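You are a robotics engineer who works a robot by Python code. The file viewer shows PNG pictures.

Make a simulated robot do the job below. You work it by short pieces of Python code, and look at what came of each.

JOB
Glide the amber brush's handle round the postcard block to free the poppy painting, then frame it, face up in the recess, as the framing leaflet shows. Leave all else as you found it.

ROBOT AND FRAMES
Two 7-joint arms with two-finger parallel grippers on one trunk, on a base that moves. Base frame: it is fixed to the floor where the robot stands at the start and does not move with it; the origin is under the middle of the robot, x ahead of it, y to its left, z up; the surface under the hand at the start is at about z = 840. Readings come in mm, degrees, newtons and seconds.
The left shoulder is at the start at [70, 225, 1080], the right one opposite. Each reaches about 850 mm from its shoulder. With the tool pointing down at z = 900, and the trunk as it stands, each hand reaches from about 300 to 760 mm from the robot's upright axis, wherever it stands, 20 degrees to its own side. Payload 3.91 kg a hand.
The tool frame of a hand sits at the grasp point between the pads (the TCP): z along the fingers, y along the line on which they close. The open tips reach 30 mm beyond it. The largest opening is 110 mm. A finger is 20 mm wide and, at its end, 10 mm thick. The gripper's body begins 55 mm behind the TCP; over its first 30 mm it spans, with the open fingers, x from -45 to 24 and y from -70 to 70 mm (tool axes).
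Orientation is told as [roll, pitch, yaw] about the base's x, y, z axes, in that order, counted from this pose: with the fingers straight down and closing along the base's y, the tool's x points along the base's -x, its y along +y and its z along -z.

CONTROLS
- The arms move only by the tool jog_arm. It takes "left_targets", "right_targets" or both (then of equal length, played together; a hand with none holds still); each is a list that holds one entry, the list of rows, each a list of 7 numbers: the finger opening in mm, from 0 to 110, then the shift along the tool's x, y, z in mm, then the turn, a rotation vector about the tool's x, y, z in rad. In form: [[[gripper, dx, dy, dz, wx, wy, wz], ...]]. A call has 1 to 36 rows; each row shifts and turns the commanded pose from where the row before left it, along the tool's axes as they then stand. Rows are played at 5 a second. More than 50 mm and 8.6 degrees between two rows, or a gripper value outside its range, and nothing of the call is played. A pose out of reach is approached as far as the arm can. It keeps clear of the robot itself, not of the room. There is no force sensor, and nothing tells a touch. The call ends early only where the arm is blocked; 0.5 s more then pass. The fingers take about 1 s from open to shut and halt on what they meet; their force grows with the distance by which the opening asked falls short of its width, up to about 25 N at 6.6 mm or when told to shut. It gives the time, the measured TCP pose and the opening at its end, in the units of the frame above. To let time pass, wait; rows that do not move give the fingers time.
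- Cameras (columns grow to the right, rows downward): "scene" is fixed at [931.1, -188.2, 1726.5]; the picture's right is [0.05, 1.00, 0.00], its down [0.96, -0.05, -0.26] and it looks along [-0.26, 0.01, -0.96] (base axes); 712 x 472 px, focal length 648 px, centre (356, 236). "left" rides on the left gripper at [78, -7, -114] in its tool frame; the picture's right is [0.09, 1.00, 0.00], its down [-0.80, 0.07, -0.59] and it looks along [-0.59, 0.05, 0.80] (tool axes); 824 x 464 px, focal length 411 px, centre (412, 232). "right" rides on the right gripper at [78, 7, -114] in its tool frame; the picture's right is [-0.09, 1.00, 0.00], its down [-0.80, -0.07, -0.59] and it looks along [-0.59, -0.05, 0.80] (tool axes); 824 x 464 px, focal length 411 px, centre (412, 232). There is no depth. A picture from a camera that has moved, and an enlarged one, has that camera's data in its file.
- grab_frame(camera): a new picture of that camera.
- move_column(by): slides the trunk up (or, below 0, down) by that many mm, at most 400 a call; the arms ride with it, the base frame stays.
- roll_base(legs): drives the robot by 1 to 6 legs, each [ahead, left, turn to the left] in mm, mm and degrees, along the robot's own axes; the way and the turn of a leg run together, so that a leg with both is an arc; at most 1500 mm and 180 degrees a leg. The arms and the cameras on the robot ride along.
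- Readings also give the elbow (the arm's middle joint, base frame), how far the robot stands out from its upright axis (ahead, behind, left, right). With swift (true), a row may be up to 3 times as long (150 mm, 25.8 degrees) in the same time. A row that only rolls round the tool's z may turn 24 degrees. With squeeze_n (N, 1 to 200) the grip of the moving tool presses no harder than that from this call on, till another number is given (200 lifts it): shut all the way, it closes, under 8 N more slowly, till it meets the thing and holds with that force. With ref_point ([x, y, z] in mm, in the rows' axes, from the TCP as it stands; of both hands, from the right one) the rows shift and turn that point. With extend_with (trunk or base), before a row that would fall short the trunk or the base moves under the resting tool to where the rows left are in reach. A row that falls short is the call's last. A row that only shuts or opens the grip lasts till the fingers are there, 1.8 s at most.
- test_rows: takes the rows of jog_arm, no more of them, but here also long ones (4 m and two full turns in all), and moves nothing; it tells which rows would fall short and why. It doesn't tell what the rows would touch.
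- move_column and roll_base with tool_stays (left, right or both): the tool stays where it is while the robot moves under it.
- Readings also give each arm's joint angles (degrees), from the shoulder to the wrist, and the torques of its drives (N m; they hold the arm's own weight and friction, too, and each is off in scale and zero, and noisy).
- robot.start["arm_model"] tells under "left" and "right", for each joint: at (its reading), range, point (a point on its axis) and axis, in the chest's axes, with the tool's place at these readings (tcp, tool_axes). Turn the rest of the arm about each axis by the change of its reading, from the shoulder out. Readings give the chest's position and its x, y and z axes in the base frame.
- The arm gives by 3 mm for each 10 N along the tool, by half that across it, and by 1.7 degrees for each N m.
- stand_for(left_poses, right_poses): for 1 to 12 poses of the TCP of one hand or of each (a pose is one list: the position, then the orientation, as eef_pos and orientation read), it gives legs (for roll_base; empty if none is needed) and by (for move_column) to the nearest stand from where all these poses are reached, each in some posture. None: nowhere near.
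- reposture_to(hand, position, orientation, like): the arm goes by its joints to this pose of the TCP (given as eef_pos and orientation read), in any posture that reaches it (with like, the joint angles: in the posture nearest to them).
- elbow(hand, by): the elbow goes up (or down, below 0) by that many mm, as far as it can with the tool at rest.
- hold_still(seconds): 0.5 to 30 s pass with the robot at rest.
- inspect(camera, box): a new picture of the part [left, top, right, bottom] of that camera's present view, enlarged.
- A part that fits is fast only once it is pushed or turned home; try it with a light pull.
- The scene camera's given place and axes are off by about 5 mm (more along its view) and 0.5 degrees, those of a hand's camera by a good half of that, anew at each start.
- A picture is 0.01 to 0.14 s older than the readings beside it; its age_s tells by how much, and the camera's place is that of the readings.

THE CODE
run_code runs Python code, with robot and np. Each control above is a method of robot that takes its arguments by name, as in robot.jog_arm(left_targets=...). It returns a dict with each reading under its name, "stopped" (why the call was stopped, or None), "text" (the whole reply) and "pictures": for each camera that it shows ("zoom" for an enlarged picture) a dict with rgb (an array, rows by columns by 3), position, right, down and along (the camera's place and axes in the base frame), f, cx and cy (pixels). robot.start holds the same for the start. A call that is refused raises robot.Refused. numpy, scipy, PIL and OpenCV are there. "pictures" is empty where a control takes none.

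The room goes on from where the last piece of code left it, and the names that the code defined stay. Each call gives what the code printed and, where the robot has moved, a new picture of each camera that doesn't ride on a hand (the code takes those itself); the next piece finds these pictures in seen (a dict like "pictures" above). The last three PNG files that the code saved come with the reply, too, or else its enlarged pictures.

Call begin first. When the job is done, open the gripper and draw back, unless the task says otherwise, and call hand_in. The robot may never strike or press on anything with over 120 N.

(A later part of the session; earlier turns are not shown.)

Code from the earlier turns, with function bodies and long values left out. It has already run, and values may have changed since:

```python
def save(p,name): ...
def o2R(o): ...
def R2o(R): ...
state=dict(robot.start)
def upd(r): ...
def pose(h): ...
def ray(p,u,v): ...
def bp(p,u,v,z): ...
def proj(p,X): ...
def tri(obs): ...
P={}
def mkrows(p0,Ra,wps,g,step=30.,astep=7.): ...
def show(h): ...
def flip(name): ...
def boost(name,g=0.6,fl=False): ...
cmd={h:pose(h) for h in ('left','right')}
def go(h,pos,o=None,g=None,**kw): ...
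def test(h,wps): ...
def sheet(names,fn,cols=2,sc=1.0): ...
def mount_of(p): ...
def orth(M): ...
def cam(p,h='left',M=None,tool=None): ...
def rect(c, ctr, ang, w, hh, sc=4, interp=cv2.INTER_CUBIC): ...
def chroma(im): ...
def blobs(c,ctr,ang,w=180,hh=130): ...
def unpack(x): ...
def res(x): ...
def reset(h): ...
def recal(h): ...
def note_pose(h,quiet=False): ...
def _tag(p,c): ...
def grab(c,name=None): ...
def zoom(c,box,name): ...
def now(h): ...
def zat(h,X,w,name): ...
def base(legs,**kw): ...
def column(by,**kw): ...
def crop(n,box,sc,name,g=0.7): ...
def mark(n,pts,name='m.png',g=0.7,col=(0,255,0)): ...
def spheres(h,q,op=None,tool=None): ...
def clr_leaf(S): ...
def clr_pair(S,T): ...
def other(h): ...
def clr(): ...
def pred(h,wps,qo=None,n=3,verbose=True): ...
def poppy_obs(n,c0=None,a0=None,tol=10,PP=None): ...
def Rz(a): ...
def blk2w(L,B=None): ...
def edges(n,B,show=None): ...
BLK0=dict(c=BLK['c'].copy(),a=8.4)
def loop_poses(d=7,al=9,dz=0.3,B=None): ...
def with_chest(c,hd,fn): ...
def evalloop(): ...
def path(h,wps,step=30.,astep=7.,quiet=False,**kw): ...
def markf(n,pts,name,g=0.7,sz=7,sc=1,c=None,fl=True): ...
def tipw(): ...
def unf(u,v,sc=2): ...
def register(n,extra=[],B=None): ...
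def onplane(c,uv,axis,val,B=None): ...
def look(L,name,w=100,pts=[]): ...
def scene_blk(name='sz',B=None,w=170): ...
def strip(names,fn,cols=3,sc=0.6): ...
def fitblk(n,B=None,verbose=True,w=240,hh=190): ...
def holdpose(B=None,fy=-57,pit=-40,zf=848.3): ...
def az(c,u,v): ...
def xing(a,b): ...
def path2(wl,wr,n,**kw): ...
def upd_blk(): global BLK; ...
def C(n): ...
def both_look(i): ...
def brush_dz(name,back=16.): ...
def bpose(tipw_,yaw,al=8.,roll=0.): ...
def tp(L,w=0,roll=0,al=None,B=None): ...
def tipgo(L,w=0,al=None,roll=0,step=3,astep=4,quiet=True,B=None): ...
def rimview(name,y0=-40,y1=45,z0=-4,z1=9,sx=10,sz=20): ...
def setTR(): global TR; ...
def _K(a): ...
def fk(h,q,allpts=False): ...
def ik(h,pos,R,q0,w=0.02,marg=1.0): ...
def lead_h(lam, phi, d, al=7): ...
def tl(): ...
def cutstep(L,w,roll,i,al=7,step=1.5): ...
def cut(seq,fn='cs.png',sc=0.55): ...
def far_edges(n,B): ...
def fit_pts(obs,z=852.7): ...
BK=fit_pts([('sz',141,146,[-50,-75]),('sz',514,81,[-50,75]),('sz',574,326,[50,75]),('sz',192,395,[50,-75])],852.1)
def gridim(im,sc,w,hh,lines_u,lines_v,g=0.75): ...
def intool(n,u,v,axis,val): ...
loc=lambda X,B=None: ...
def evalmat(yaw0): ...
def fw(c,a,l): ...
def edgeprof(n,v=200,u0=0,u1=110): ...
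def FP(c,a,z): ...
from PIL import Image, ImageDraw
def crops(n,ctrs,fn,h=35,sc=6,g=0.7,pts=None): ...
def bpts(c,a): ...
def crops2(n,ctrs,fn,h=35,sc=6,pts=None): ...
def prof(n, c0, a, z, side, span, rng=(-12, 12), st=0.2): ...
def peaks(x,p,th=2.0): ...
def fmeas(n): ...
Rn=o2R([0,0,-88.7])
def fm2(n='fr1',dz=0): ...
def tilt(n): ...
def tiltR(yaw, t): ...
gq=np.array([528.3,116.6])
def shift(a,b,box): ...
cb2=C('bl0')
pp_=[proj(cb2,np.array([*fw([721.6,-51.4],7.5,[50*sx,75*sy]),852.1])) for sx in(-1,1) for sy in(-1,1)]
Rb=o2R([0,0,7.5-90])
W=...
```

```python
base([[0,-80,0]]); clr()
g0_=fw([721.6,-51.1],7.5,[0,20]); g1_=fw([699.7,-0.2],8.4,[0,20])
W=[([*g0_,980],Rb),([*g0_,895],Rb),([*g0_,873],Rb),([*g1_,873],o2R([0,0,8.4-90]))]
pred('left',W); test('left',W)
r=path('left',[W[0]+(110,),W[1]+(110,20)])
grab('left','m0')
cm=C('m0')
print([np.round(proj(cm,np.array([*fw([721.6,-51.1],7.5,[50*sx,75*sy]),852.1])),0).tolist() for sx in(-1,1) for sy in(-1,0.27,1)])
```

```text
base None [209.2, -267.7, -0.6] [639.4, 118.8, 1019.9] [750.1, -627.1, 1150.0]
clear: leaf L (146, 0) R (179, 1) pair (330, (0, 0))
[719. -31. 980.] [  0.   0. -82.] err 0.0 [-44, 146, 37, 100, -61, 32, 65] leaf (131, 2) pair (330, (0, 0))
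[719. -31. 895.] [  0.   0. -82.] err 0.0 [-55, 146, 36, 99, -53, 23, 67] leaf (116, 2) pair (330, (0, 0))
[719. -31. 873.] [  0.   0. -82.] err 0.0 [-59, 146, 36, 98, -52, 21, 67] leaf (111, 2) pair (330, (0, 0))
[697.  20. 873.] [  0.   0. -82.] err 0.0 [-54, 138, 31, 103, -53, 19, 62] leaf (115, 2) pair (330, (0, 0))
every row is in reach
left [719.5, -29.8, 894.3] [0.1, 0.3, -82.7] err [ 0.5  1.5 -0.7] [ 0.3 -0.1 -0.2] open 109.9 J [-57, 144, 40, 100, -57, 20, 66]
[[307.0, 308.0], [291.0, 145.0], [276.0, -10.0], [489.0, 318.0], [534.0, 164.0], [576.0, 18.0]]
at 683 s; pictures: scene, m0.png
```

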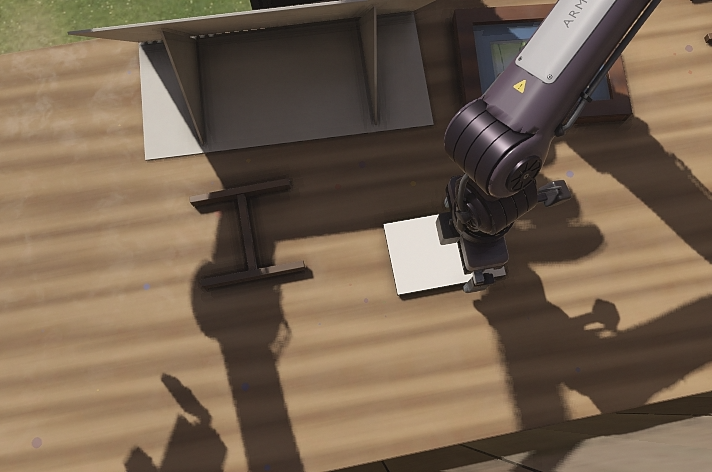

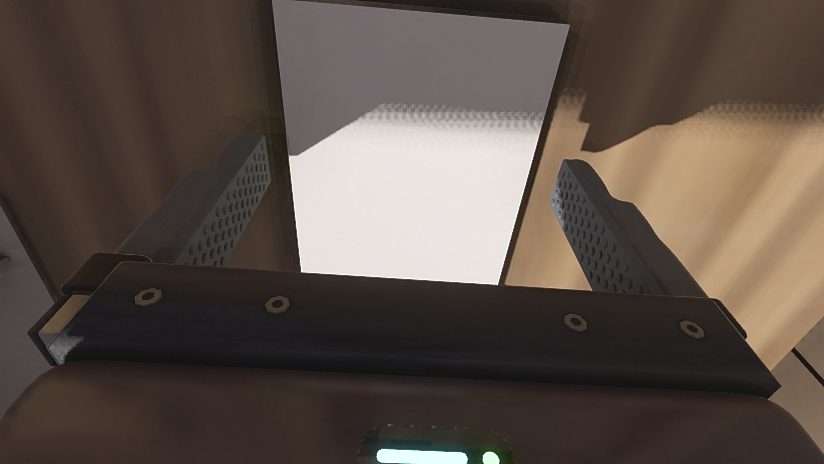

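```python
dxy=np.array([-1.5,0])
r=path('left',[([*(g0_+dxy),888],Rb,110,4),([*(g0_+dxy),874],Rb,110,4)])
e=state['left_eef_pos'][2]-874
if e<1.5:
    r=path('left',[([*(g0_+dxy),874],Rb,0)],squeeze_n=8)
    upd(robot.hold_still(seconds=0.8)); print(state['left_opening'])
    if 94<state['left_opening']<103:
        Rb1=o2R([0,0,8.4-90])
        r=path('left',[([*(g1_+dxy),874.3],Rb1,0,5)])
grab('left','m1')
```

```text
left [718.1, -29.5, 872.9] [0.1, 0.3, -82.7] err [ 0.6  1.8 -1.1] [ 0.3 -0.1 -0.2] open 109.9 J [-60, 144, 39, 99, -55, 19, 66]
left [717.2, -29.9, 873.9] [-0.2, 0.1, -82.1] err [-0.3  1.4 -0.1] [0.1 0.2 0.4] open 99.6 J [-60, 144, 39, 99, -55, 19, 66]
99.6
left [694.9, 19.3, 873.5] [-0.1, -0.2, -81.8] err [-0.4 -0.3 -0.8] [-0.2  0.1 -0.2] open 99.6 J [-55, 136, 34, 103, -55, 17, 61]
at 690 s; pictures: scene, m1.png
```

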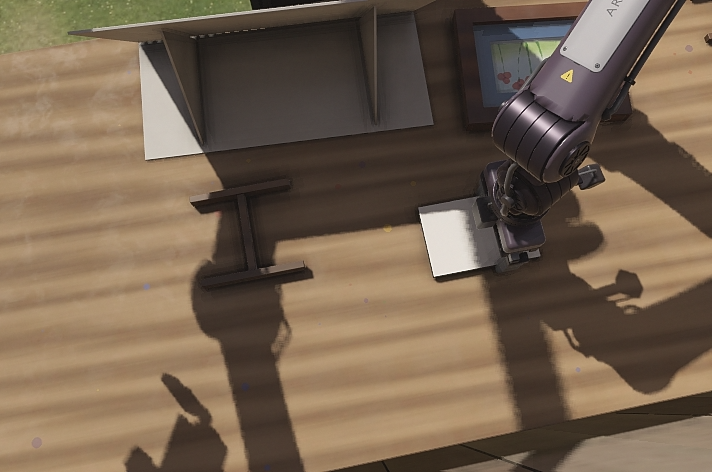

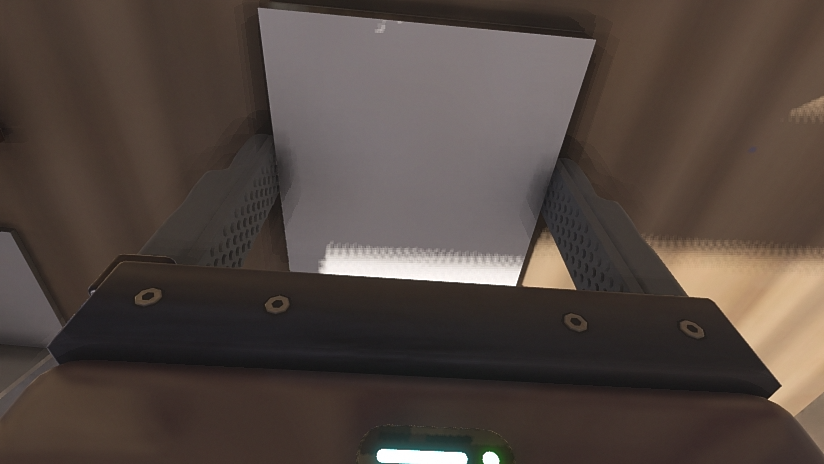

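```python
p=cmd['left'][0].copy()
r=path('left',[(p,Rb1,110)],squeeze_n=200)
upd(robot.hold_still(seconds=0.6))
r=path('left',[(p+[0,0,20],Rb1,110,5),(p+[0,0,110],Rb1,110,25),([620,300,1060],o2R([0,0,-100]),110,35)])
grab('scene','end0'); grab('left','end1')
s0=robot.start['pictures']['scene']['rgb']
Image.fromarray(np.vstack([s0,P['end0']['rgb']])).save('cmp.png')
```

```text
left [694.3, 20.9, 872.4] [-0.2, -0.2, -81.8] err [-1.   1.3 -1.9] [-0.2  0.2 -0.2] open 109.6 J [-55, 136, 34, 103, -55, 17, 61]
left [619.7, 301.9, 1059.2] [-0.2, 0.1, -100.1] err [-0.3  1.9 -0.8] [ 0.1  0.2 -0.1] open 109.6 J [-11, 132, -10, 84, -71, 43, -8]
at 696 s; pictures: scene, end0.png, end1.png, cmp.png
```

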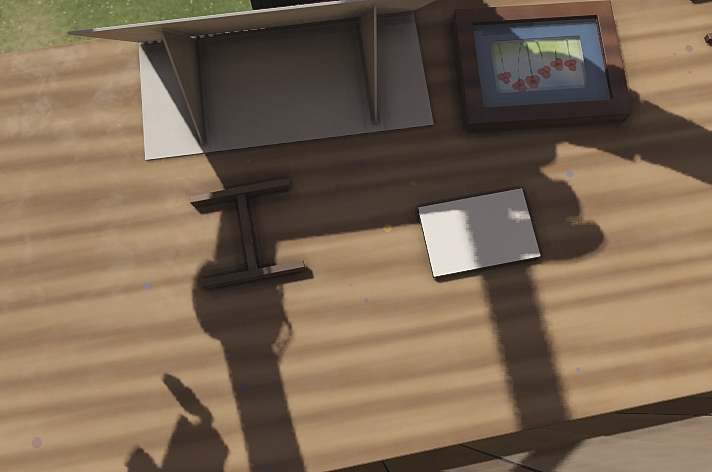

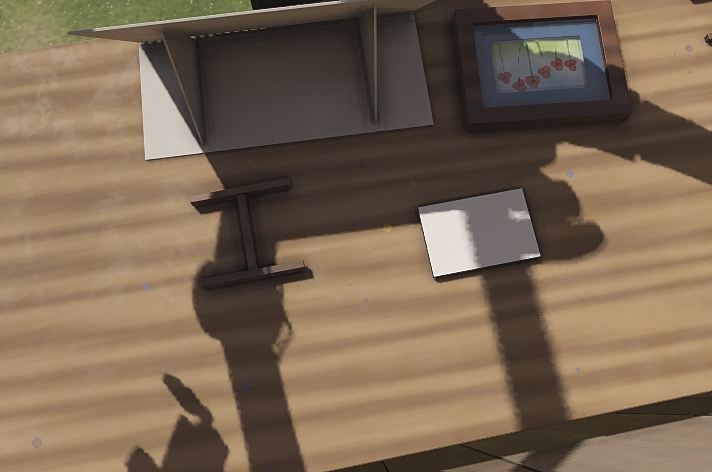

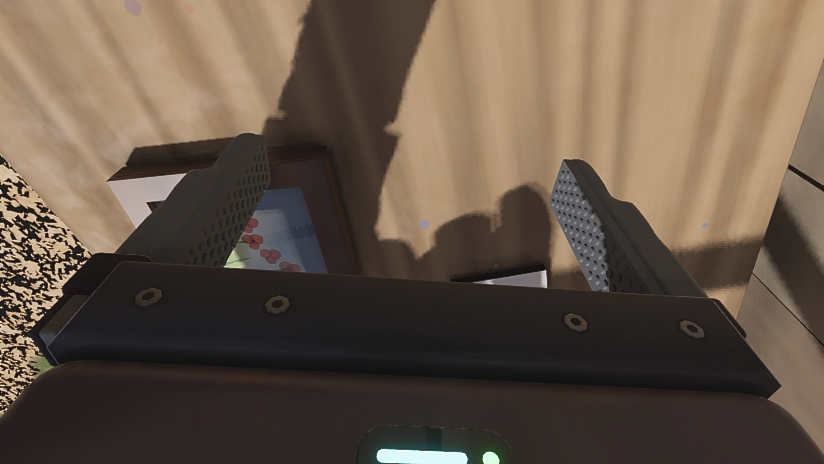

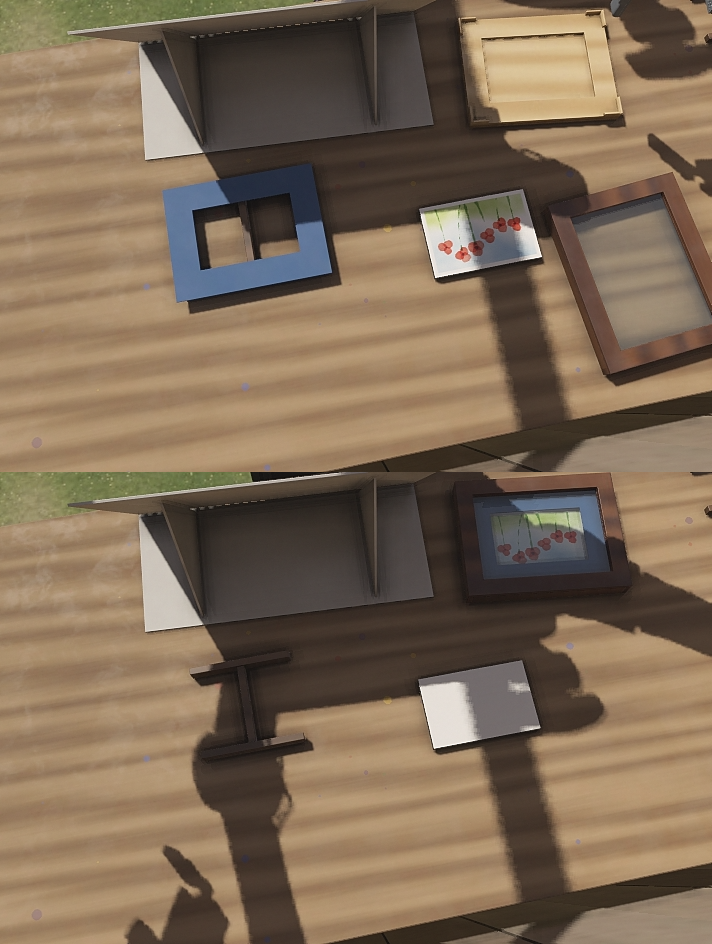

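```python
W=[([520,420,1070],o2R([0,0,-90]))]
pred('left',W)
r=path('left',[W[0]+(110,35)])
grab('left','end2')
ce=C('end2'); print([np.round(proj(ce,np.array(X,float))).tolist() for X in [(450,395,850),(646,424,850),(329,385,850),(403,397,850)]])
zoom('scene',[445,0,660,143],'end3')
Image.fromarray(robot.start['pictures']['left']['rgb']).save('st_left.png')
print(state['left_opening'],state['right_opening'],state['left_eef_pos'],state['right_eef_pos'])
```

```text
[ 520.  420. 1070.] [  0.   0. -90.] err 0.0 [-5, 129, -30, 69, -72, 49, -22] leaf (148, 0) pair (330, (0, 0))
left [520.5, 421.5, 1068.1] [-0.3, 0.0, -90.1] err [ 0.5  1.5 -1.9] [ 0.   0.3 -0.1] open 109.6 J [-4, 130, -32, 70, -71, 50, -22]
[[322.0, 77.0], [578.0, 60.0], [168.0, 76.0], [261.0, 69.0]]
109.6 110.1 [520.5, 421.5, 1068.1] [748.9, -624.5, 1150.4]
at 697 s; pictures: scene, end2.png, end3.png, st_left.png
```

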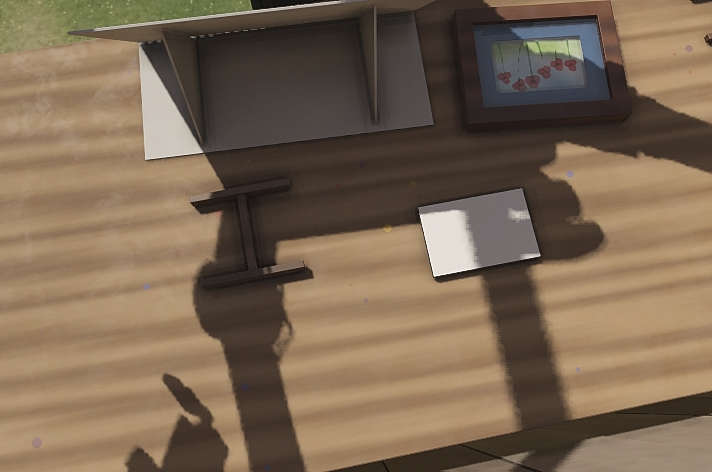

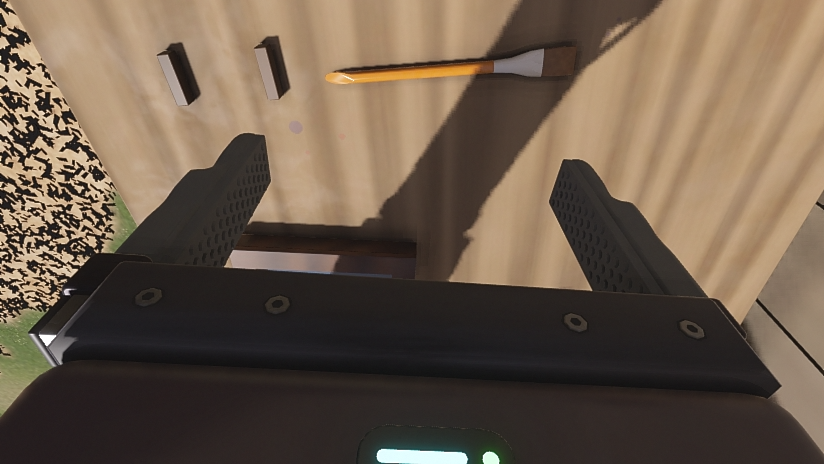

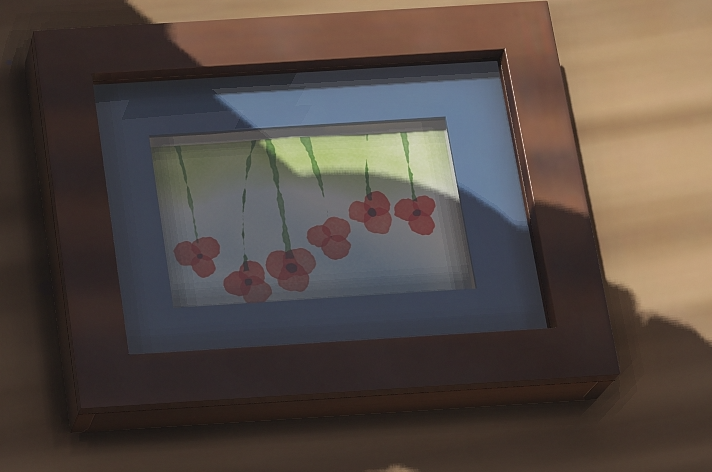

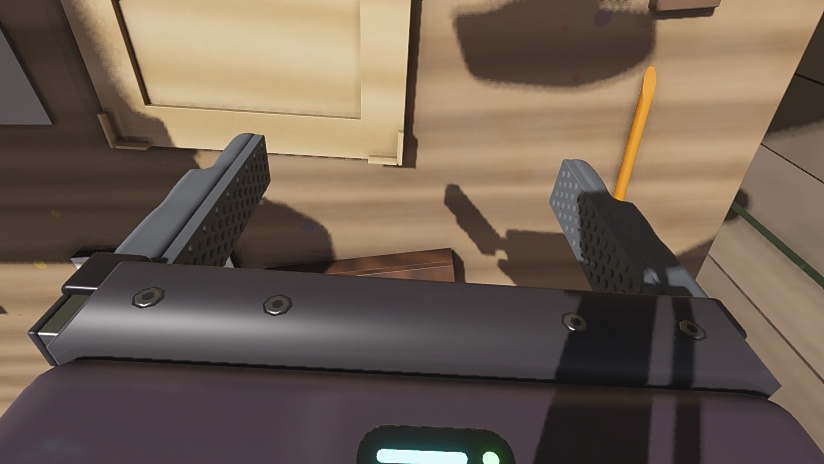

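Request:
hand_in()

```text
Handed in.
```

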